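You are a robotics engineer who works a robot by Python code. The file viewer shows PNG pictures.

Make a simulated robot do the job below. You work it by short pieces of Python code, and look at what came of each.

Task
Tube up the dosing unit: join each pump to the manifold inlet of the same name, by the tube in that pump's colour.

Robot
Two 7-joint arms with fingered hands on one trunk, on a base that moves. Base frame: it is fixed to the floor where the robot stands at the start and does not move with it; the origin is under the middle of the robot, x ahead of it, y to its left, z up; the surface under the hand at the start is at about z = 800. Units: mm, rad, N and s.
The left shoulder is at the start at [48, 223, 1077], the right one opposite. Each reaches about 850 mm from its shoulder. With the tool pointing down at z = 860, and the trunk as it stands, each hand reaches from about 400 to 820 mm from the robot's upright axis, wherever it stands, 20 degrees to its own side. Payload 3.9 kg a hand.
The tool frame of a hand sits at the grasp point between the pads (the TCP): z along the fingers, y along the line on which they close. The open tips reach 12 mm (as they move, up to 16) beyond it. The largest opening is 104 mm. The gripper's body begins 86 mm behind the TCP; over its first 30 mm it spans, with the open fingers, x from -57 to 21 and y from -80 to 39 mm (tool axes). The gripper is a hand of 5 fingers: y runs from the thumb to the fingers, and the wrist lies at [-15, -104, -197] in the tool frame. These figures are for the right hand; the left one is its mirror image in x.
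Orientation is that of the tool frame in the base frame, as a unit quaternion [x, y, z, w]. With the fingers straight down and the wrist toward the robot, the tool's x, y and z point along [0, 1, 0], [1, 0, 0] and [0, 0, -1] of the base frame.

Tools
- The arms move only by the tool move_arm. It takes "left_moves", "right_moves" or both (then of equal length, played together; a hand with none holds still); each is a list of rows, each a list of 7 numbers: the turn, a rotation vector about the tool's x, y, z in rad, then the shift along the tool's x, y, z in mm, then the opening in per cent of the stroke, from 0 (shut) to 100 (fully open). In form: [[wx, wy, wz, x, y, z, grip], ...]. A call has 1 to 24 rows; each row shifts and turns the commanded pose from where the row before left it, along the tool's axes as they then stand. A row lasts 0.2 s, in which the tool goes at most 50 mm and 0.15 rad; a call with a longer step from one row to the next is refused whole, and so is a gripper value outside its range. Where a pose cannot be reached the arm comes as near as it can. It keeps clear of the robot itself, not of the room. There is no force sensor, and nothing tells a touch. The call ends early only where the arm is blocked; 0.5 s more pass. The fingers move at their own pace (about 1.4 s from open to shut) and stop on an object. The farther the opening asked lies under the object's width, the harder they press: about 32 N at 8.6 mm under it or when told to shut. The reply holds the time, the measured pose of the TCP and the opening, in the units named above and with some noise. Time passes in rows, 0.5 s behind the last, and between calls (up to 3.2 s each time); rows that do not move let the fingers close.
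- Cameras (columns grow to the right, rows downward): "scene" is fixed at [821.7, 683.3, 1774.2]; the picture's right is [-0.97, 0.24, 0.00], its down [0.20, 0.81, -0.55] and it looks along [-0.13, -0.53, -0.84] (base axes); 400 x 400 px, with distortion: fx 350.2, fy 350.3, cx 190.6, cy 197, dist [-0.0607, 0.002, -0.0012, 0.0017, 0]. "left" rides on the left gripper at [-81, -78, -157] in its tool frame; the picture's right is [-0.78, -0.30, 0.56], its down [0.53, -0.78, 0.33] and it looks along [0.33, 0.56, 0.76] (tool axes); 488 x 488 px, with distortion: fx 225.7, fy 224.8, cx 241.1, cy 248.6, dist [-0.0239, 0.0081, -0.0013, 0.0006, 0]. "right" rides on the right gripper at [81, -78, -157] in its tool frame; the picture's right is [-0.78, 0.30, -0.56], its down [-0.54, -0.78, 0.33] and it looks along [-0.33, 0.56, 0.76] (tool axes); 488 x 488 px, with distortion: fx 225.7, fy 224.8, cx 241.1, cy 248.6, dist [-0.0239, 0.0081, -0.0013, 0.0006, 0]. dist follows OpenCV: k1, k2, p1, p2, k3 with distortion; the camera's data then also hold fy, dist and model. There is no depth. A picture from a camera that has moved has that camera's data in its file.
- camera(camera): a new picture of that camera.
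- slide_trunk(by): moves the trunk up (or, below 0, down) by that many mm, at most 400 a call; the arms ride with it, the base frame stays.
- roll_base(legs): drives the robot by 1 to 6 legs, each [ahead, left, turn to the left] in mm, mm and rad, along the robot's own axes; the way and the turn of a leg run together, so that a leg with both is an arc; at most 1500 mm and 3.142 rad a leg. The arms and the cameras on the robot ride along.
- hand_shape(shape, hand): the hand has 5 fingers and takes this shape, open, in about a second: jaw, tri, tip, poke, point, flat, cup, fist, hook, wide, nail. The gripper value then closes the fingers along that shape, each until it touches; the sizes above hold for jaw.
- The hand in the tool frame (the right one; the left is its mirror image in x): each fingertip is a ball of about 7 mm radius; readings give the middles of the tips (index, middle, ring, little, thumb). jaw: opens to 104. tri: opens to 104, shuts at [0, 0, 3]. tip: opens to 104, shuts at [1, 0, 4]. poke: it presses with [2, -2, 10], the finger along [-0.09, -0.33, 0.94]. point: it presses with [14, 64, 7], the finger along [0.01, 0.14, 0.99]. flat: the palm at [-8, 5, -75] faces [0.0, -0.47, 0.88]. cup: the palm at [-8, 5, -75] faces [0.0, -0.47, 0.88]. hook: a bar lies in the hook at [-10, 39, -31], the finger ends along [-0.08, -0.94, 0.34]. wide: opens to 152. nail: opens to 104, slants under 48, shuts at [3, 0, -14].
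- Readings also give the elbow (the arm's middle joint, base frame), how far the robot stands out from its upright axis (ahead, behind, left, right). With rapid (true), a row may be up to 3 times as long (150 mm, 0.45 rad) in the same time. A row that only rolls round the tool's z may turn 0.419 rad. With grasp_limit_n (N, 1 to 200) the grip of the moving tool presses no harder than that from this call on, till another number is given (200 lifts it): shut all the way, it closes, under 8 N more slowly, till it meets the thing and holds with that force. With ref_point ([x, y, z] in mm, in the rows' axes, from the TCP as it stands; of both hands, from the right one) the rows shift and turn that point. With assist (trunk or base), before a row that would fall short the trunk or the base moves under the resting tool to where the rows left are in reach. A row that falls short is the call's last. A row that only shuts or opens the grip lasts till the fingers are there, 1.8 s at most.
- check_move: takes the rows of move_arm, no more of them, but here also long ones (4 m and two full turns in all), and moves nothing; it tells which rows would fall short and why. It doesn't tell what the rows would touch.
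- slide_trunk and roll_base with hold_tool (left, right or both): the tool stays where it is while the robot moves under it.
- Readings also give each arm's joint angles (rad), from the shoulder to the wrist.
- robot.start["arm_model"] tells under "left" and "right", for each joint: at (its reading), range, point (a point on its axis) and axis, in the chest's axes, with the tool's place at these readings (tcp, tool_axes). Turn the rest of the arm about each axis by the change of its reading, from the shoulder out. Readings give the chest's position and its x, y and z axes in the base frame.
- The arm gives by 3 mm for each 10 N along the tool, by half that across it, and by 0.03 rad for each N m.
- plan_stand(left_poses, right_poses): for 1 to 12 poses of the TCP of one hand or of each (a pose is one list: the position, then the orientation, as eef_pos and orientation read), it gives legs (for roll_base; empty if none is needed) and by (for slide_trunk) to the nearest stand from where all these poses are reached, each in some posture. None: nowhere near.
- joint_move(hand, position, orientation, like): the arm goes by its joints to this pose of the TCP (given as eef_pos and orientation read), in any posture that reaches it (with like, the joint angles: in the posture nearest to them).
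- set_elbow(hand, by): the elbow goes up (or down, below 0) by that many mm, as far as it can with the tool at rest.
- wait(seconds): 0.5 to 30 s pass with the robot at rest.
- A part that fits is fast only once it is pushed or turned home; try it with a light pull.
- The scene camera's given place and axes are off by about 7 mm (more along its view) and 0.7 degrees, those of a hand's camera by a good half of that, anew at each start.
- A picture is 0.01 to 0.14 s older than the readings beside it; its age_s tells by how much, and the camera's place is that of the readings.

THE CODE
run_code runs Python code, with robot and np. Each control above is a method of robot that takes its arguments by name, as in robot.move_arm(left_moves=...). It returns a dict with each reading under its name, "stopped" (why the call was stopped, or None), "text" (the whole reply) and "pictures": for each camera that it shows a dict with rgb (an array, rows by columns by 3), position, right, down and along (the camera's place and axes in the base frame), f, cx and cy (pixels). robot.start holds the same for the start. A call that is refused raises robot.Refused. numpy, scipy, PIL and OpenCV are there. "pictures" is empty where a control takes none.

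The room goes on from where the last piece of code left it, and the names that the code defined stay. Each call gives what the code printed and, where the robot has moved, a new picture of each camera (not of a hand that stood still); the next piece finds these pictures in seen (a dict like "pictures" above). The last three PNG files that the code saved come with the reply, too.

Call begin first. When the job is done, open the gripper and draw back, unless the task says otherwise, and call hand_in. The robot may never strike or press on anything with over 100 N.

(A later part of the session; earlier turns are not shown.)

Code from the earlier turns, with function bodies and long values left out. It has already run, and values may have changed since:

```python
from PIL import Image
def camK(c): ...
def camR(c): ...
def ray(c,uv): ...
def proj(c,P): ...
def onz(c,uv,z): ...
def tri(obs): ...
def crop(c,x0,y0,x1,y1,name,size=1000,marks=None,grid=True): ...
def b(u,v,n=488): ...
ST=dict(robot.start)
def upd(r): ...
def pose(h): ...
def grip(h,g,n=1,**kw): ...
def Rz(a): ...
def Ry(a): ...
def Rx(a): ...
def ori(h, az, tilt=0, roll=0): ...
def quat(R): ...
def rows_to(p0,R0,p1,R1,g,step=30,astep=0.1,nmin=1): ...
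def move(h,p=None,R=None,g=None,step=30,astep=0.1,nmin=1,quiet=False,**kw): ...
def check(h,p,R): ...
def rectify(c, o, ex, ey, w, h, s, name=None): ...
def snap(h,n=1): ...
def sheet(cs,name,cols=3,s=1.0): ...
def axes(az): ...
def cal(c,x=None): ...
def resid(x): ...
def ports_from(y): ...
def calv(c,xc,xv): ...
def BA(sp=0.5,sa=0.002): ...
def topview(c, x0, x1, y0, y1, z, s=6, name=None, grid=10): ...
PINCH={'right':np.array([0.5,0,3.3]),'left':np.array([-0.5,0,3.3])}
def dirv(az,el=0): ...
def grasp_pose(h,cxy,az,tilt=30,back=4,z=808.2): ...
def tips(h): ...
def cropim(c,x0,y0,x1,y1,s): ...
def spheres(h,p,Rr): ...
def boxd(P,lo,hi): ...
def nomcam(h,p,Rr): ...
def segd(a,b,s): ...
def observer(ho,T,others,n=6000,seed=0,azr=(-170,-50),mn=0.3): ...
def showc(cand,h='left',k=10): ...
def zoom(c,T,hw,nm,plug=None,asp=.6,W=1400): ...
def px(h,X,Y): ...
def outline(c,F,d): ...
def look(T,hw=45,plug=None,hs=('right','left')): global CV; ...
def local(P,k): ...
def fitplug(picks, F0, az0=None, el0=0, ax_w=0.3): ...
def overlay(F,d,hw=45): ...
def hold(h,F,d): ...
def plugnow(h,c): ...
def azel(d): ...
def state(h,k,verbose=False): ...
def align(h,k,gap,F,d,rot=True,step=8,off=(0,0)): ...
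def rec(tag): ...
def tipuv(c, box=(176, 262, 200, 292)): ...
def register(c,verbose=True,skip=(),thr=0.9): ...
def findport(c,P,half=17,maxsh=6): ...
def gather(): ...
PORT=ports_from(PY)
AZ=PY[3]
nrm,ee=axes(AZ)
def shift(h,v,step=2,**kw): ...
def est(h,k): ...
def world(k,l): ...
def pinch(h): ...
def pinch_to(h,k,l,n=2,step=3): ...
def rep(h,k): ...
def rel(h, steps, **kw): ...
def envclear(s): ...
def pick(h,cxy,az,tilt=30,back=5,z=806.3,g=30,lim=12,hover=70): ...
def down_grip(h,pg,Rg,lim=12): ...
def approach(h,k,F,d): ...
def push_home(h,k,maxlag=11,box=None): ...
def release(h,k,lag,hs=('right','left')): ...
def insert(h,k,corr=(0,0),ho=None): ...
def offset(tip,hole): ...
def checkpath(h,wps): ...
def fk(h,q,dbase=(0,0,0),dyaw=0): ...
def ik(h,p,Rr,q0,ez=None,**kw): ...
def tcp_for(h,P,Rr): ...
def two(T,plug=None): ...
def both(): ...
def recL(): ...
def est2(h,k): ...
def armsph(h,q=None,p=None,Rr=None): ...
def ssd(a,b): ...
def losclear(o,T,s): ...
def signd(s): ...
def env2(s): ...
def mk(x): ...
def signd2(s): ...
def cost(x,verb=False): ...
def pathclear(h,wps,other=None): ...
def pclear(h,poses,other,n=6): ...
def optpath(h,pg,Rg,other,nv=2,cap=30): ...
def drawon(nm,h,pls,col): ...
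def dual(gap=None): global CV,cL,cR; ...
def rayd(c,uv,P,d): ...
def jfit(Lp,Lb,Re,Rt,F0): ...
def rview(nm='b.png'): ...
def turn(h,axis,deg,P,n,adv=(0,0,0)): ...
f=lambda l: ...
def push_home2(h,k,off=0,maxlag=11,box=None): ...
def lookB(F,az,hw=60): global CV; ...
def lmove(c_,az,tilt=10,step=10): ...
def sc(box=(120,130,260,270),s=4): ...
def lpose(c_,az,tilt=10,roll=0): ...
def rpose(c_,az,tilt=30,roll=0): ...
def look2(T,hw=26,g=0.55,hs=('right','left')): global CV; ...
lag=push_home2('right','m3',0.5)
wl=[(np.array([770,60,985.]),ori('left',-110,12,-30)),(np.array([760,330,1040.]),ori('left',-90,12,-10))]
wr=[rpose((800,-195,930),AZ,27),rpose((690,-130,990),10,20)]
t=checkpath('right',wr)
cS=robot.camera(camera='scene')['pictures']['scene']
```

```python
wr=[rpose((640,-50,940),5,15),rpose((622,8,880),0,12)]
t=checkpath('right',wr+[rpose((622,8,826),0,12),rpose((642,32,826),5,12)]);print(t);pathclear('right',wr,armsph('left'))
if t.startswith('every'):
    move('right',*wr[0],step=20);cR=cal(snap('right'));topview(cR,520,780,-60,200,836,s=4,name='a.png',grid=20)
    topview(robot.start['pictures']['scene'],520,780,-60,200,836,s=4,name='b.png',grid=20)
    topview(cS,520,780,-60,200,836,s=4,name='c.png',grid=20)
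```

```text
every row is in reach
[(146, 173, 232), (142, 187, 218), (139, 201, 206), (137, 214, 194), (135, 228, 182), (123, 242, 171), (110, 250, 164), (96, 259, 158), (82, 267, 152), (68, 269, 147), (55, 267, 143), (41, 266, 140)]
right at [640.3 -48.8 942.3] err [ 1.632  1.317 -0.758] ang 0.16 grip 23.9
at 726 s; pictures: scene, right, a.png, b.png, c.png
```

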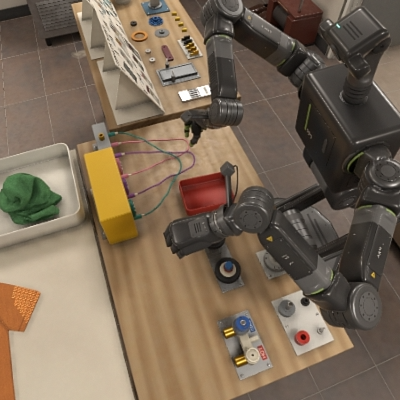

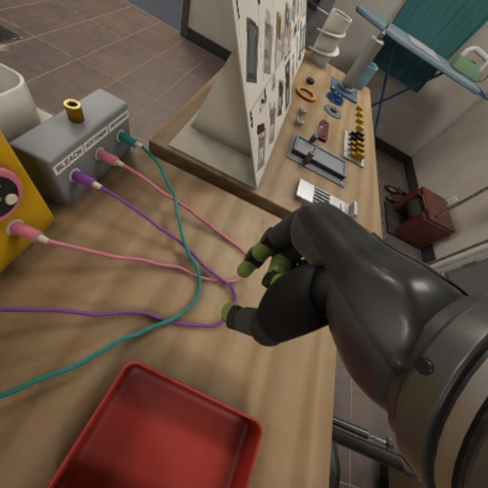

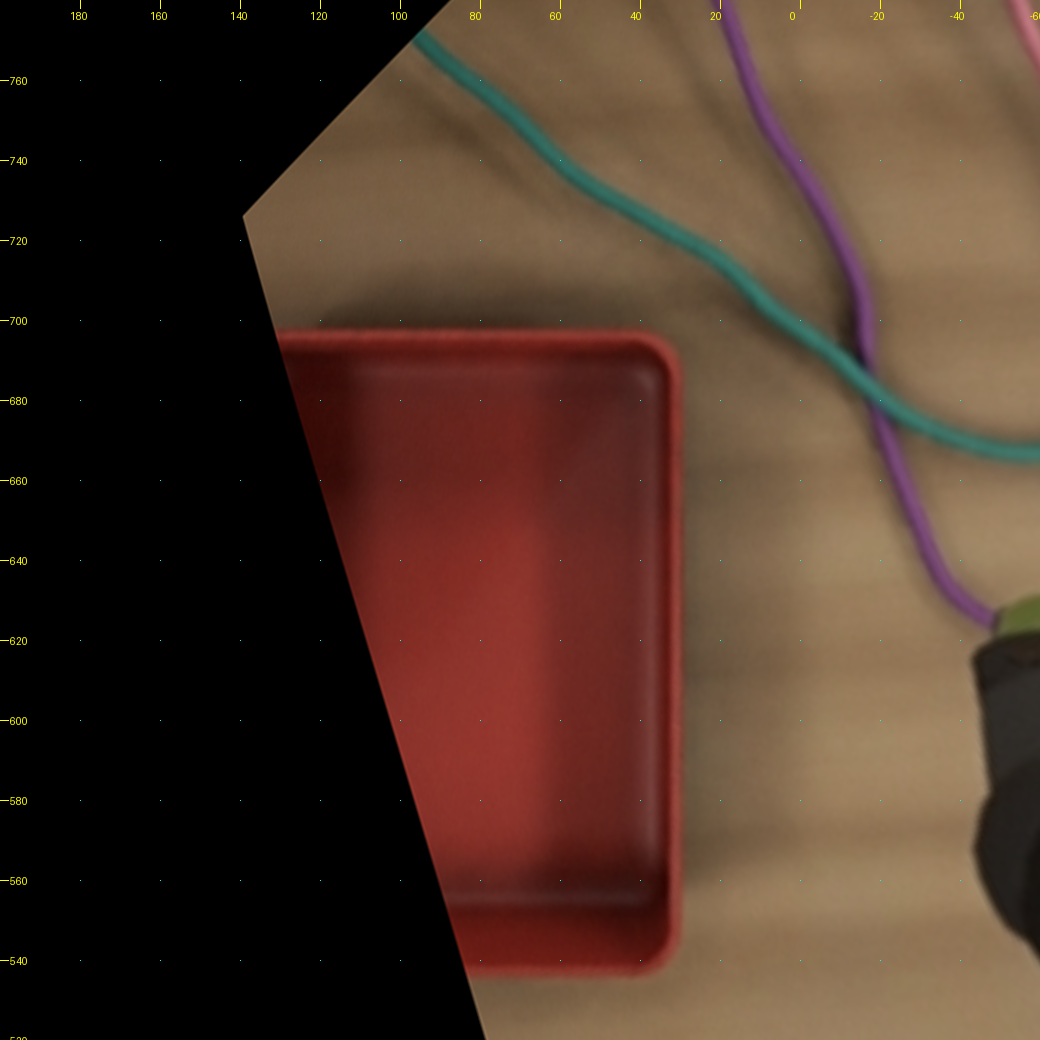

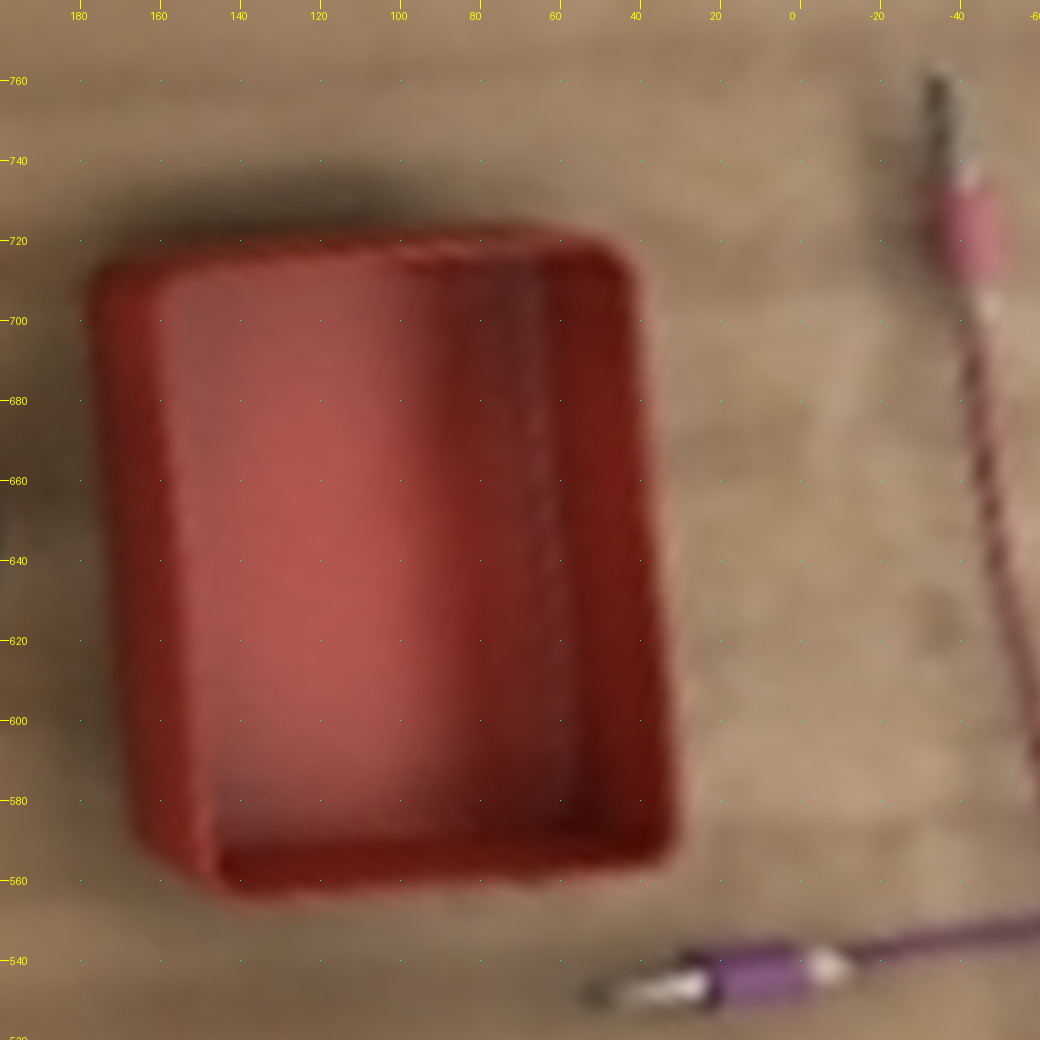

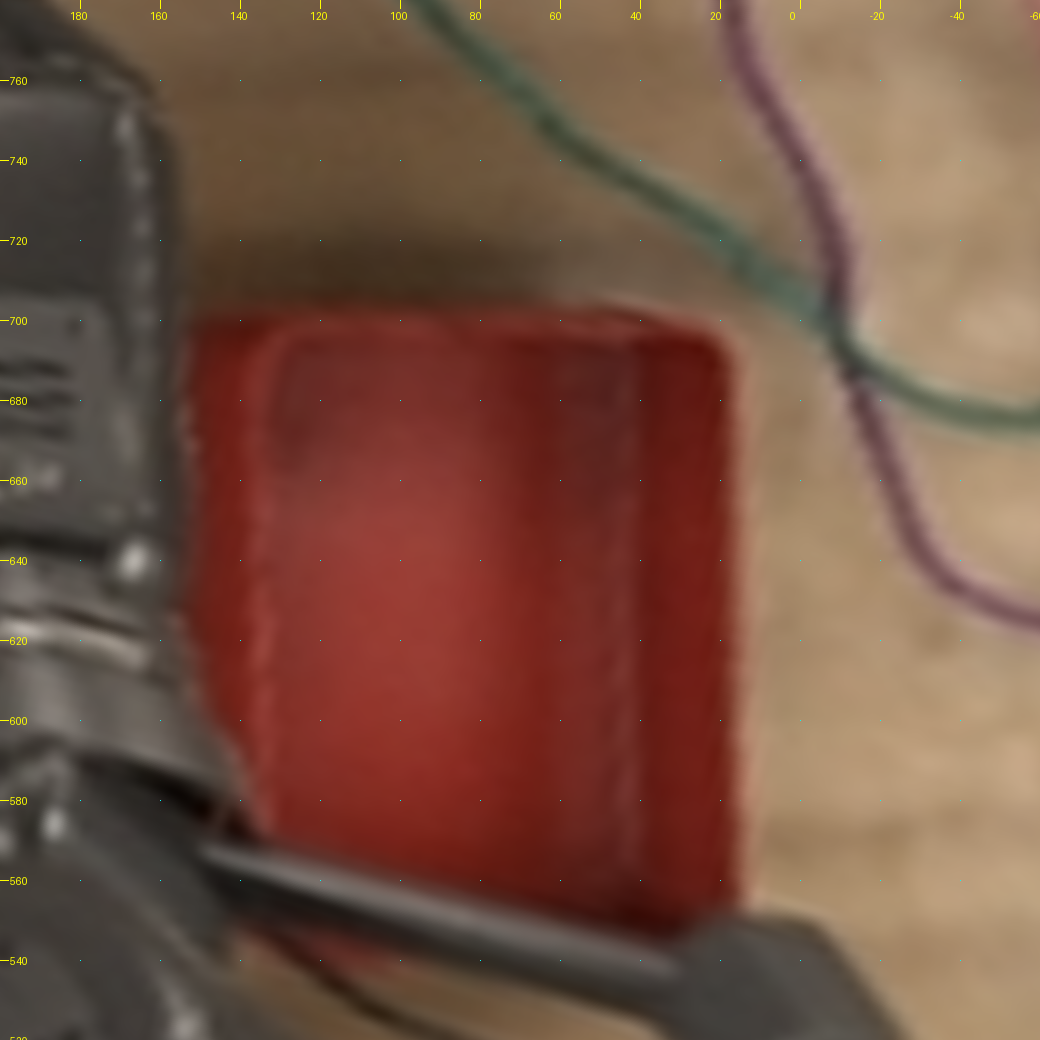

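```python
move('right',*rpose((618,30.5,875),0,10),step=15);move('right',*rpose((618,30.5,848),0,10),step=8)
im=[cropim(snap('right'),170,230,320,380,3.5)]
print(tips('right')[[0,4]].round(1))
t=tips('right')[[0,4]]
if abs(t[:,1].mean()-31)<4:
    move('right',*rpose((618,30.5,826),0,10),step=5);im.append(cropim(snap('right'),170,230,320,380,3.5))
    grip('right',0,grasp_limit_n=8);upd(robot.wait(seconds=0.5));print(ST['right_grip_width']);im.append(cropim(snap('right'),170,230,320,380,3.5))
    Pp=pinch('right');R2=Rz(4.2)@pose('right')[1]
    move('right',Pp+[19,19.5,0]-R2@PINCH['right'],R2,step=3);im.append(cropim(snap('right'),170,230,320,380,3.5))
    grip('right',24);shift('right',[0,0,50],step=8)
    move('right',*rpose((660,-50,945),8,15),step=20)
    cR=cal(snap('right'));topview(cR,520,780,-60,200,836,s=4,name='a.png',grid=20)
sheet(im,'b.png',2)
```

```text
right at [615.8  28.8 877.4] err [-1.135 -1.7   -0.763] ang 0.33 grip 23.9
right at [616.6  31.8 851.5] err [-0.335  1.3    0.337] ang 0.39 grip 23.9
[[617.4  12.  847.9]
 [617.2  53.1 848.8]]
right at [617.2  28.5 829. ] err [ 0.265 -2.    -0.163] ang 0.33 grip 23.9
0.8
right at [637.1  49.1 829.4] err [0.897 0.979 0.6  ] ang 0.33 grip 0.9
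  moved(ahead,left,up) [-0.8  1.1 49.6] turn [0. 0. 0.] grip 24.4
right at [659.2 -51.  946.9] err [ 0.524 -0.814 -1.158] ang 0.42 grip 24.4
at 741 s; pictures: scene, right, a.png, b.png
```

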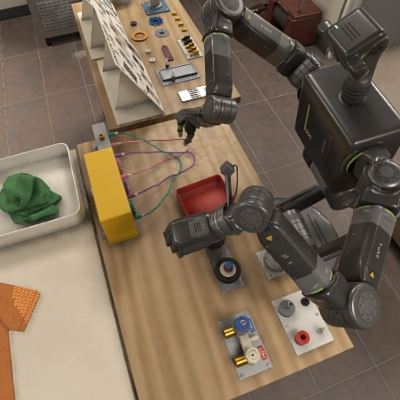

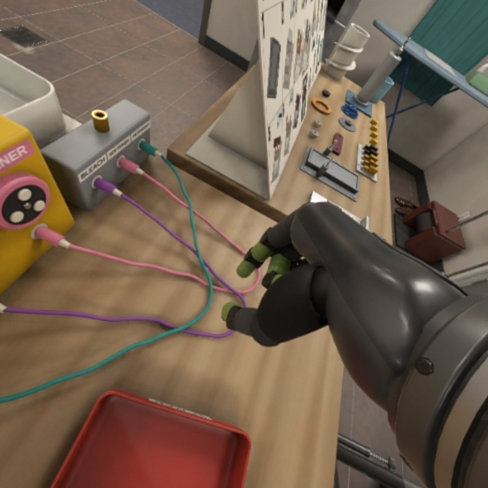

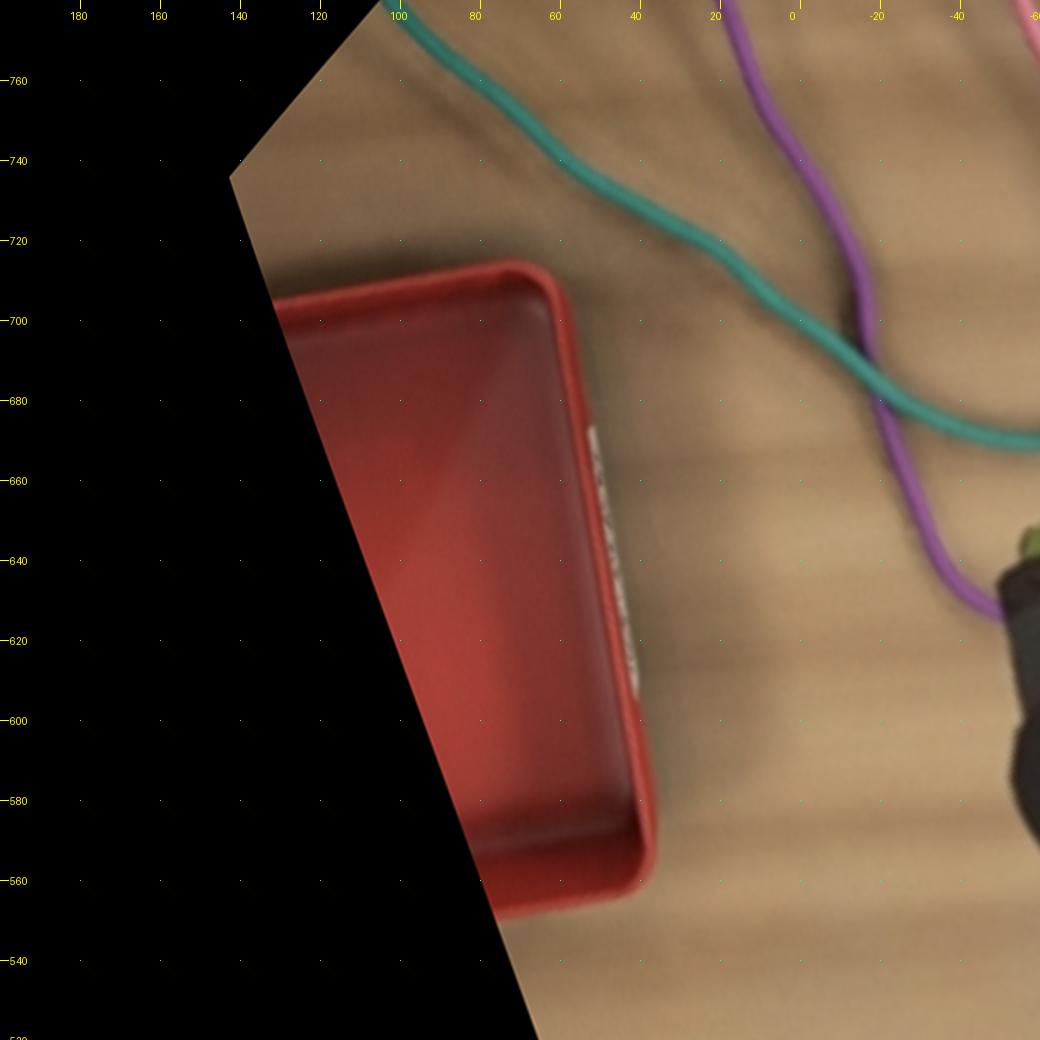

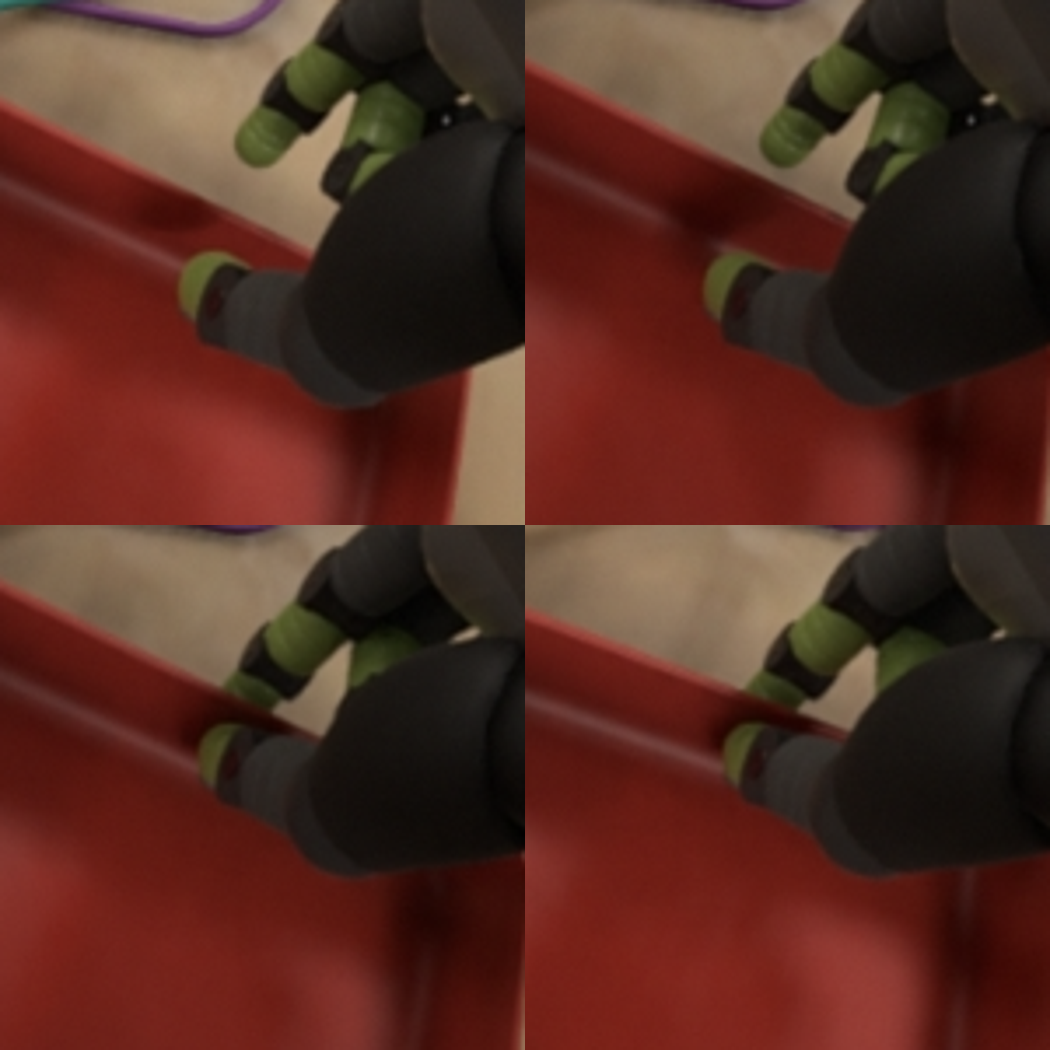

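```python
wr=[(np.array([720,-110,955.]),ori('right',60,22,-5))]
t=checkpath('right',wr);print(t);pathclear('right',wr,armsph('left'))
if t.startswith('every'):
    move('right',*wr[0],step=20);cR=cal(snap('right'))
    Image.fromarray(cR['rgb']).resize((1220,1220),Image.BICUBIC).save('a.png')
    ims=[]
    for k in ['det','ble','sof','m1','m2','m3']:
        u=proj(cR,PORT[k]-nrm*12).astype(int);print(k,u);ims.append(cropim(cR,u[0]-30,u[1]-30,u[0]+30,u[1]+30,7.5))
    sheet(ims,'b.png',3)
```

```text
every row is in reach
[(116, 221, 195), (111, 204, 221), (106, 187, 233), (103, 170, 247), (101, 154, 264), (100, 138, 283)]
right at [ 721.3 -109.9  955.8] err [1.3 0.1 0.8] ang 0.44 grip 24.4
det [  2 254]
ble [ 82 245]
sof [147 238]
m1 [209 231]
m2 [239 228]
m3 [266 226]
at 744 s; pictures: scene, right, a.png, b.png
```

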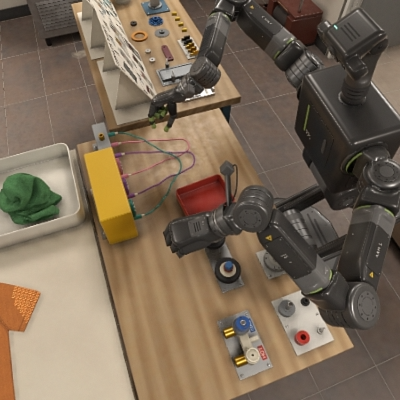

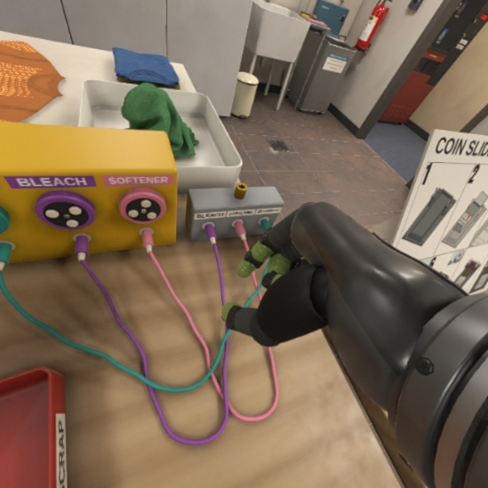

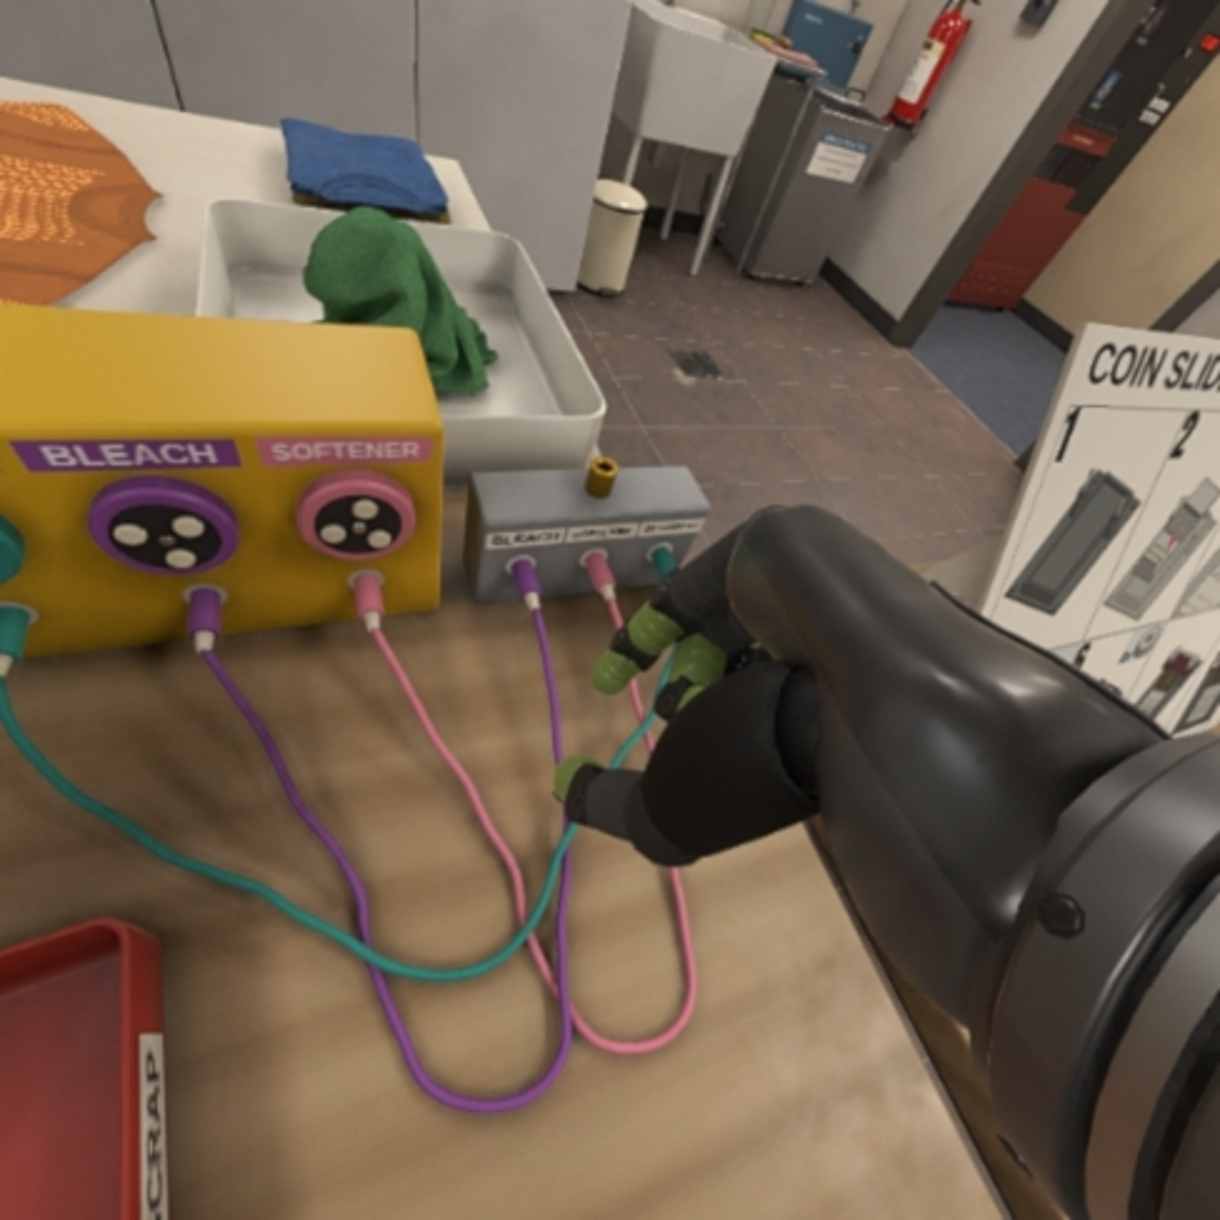

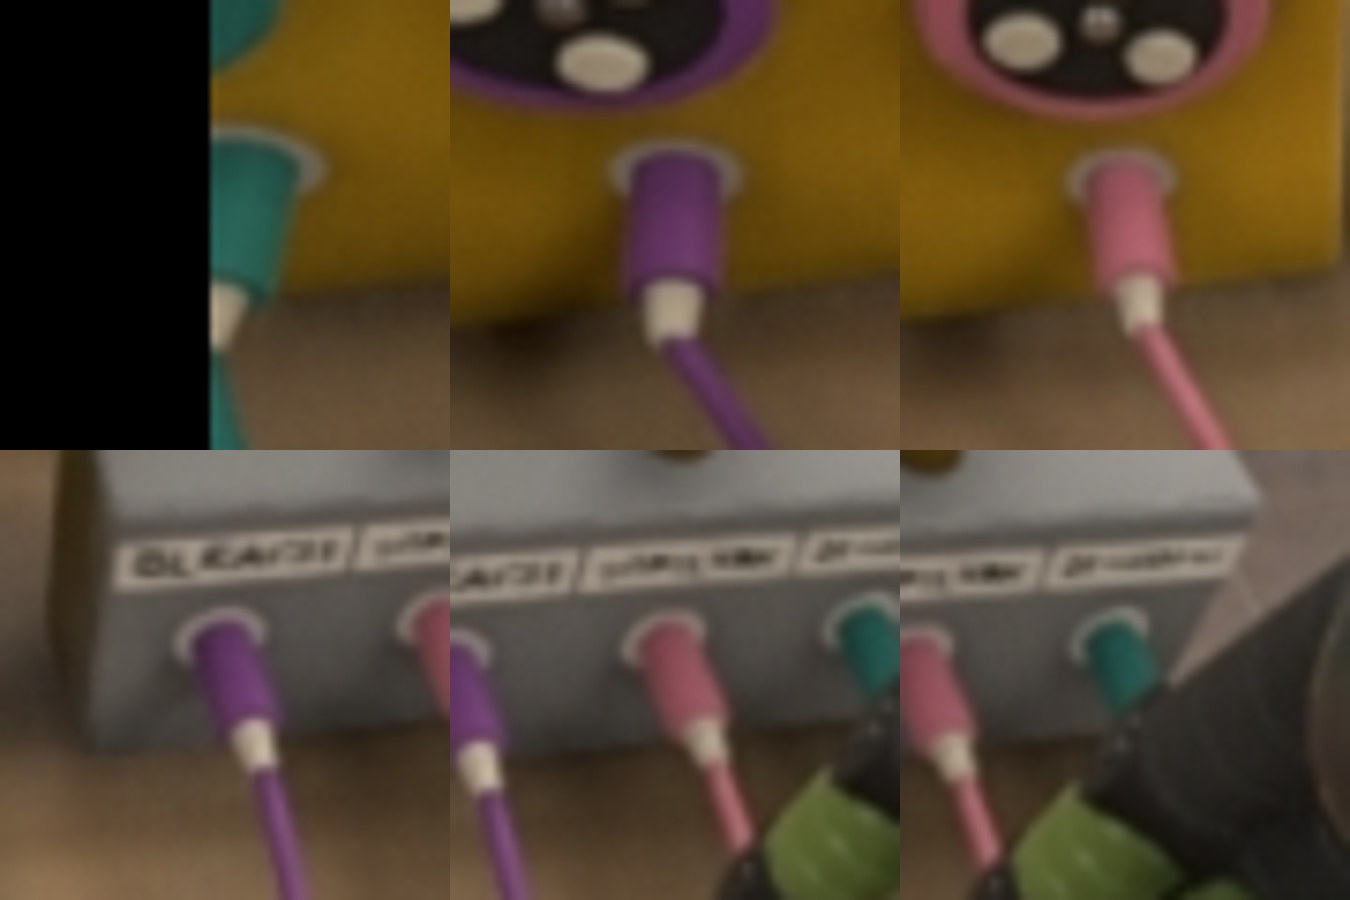

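```python
wr=[(np.array([690,-140,1040.]),ori('right',50,20,0))]
t=checkpath('right',wr);print(t)
if t.startswith('every'): move('right',*wr[0],step=20)
grip('right',100);grip('left',100)
r=upd(robot.roll_base(legs=[[-170,0,0]]));print(ST['robot x, y, heading'],pose('left')[0],pose('right')[0],ST['left_grip_width'],ST['right_grip_width'])
upd(robot.wait(seconds=2))
cS=robot.camera(camera='scene')['pictures']['scene']
Image.fromarray(np.hstack([robot.start['pictures']['scene']['rgb'],cS['rgb']])).resize((1920,960),Image.BICUBIC).save('a.png')
crop(cS,85,115,245,235,'b.png',1280)
```

```text
every row is in reach
right at [ 687.9 -140.5 1041.1] err [-2.1 -0.5  1.1] ang 0.2 grip 24.4
[19.5, 98.3, 0.002] [ 588.   328.4 1039.6] [ 518.5 -141.5 1040.4] 93.8 91.1
at 760 s; pictures: scene, right, left, a.png, b.png
```

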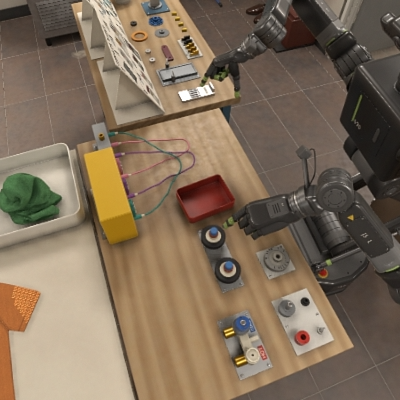

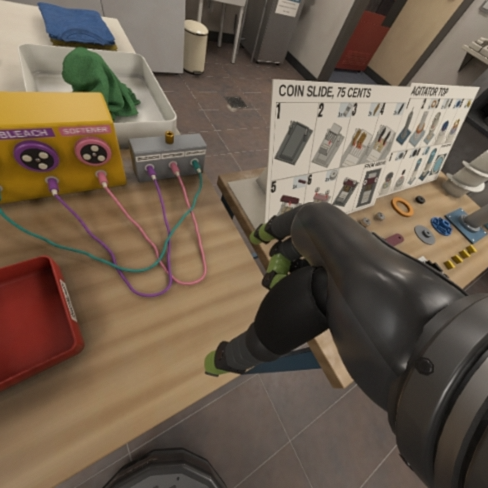

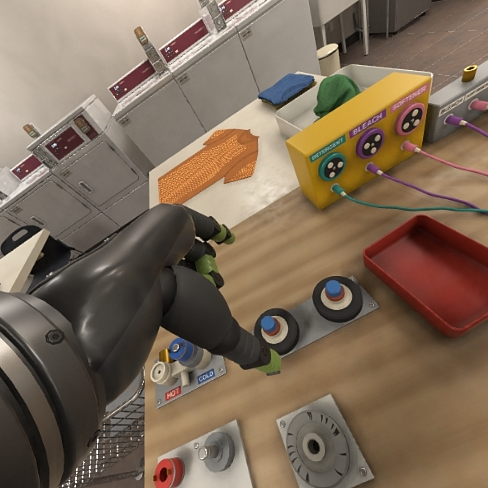

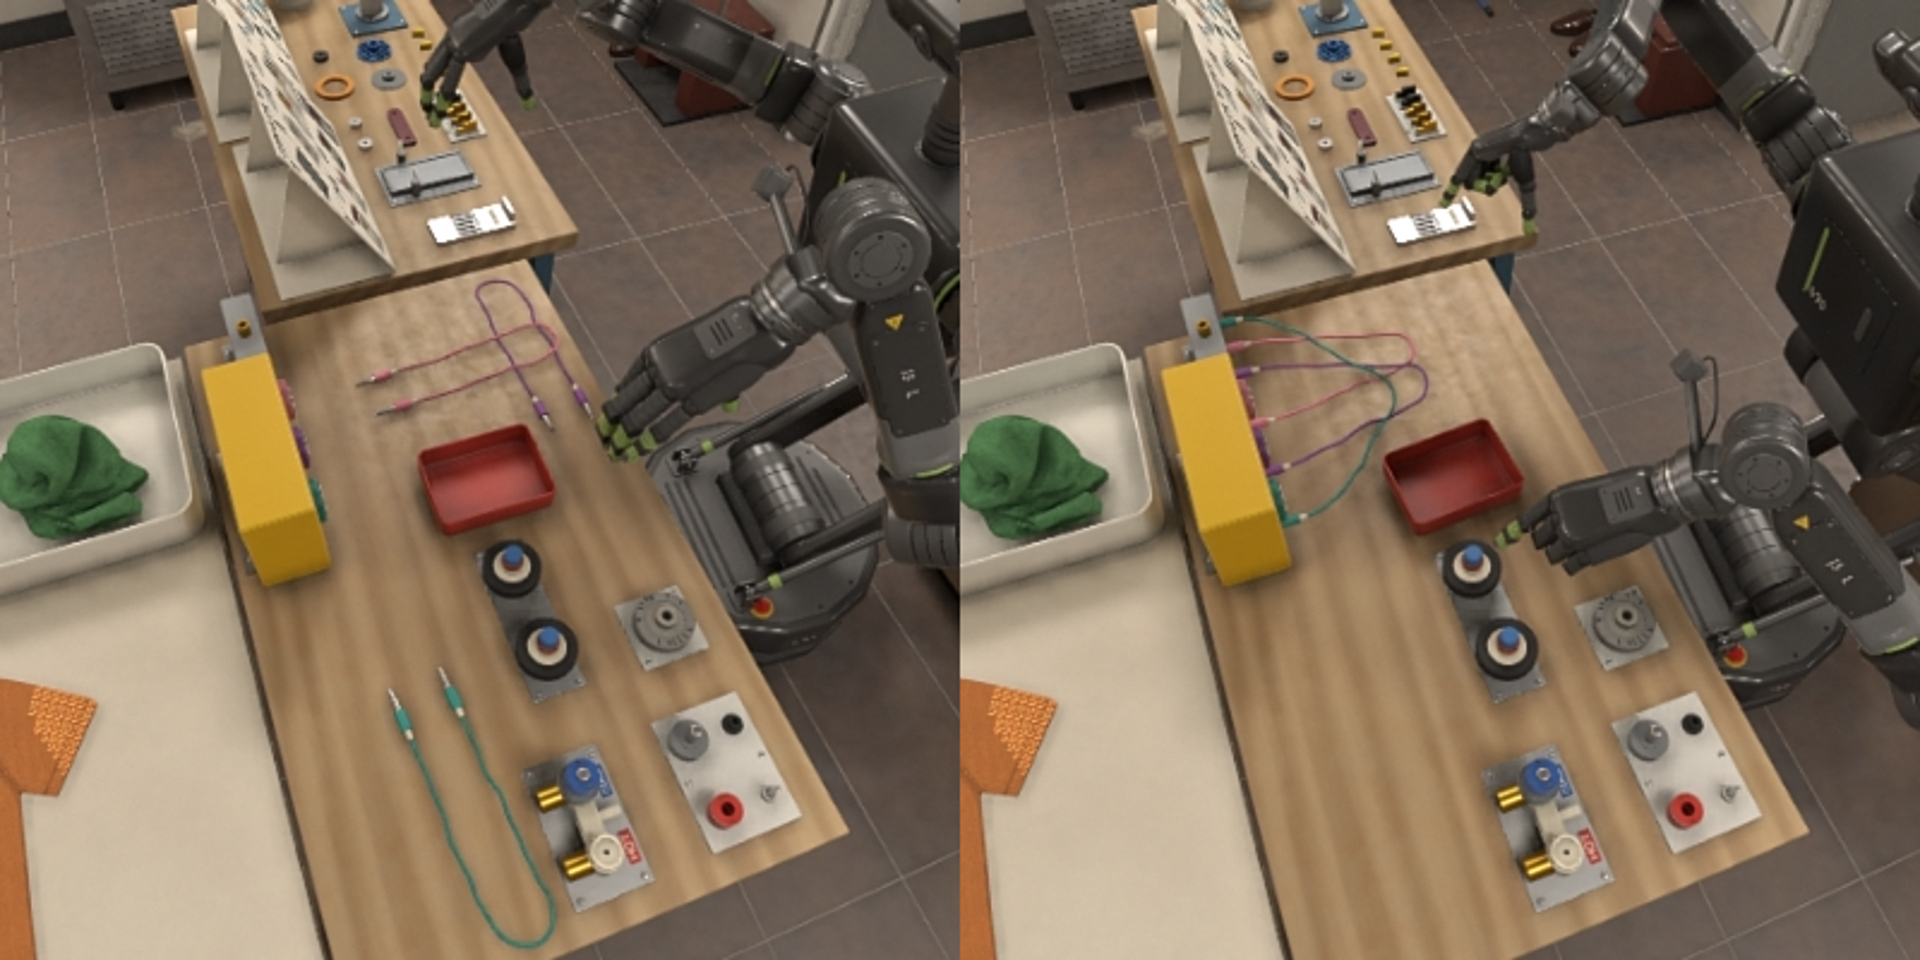

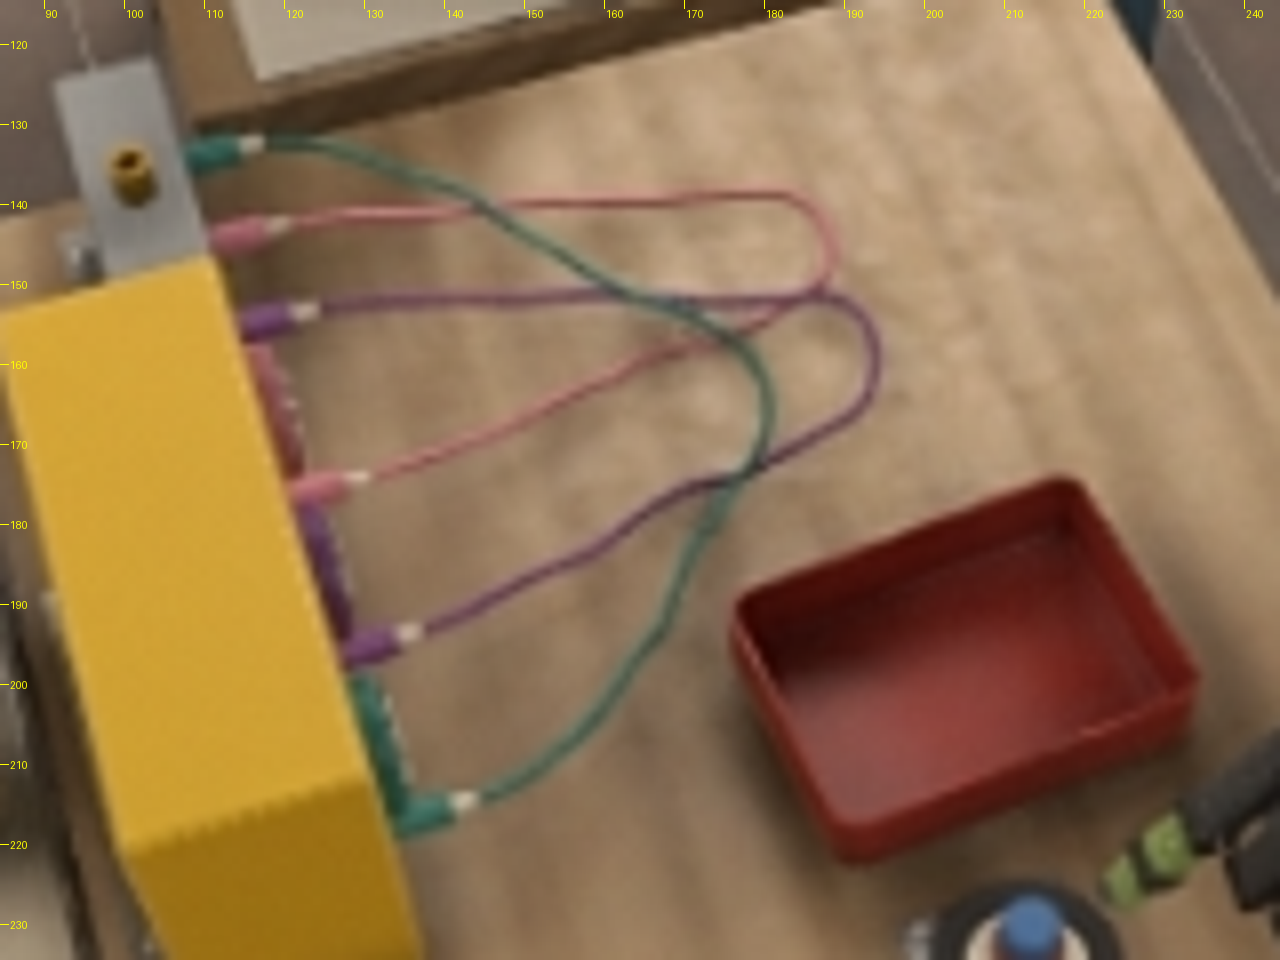

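Request:
hand_in()

```text
Handed in.
```

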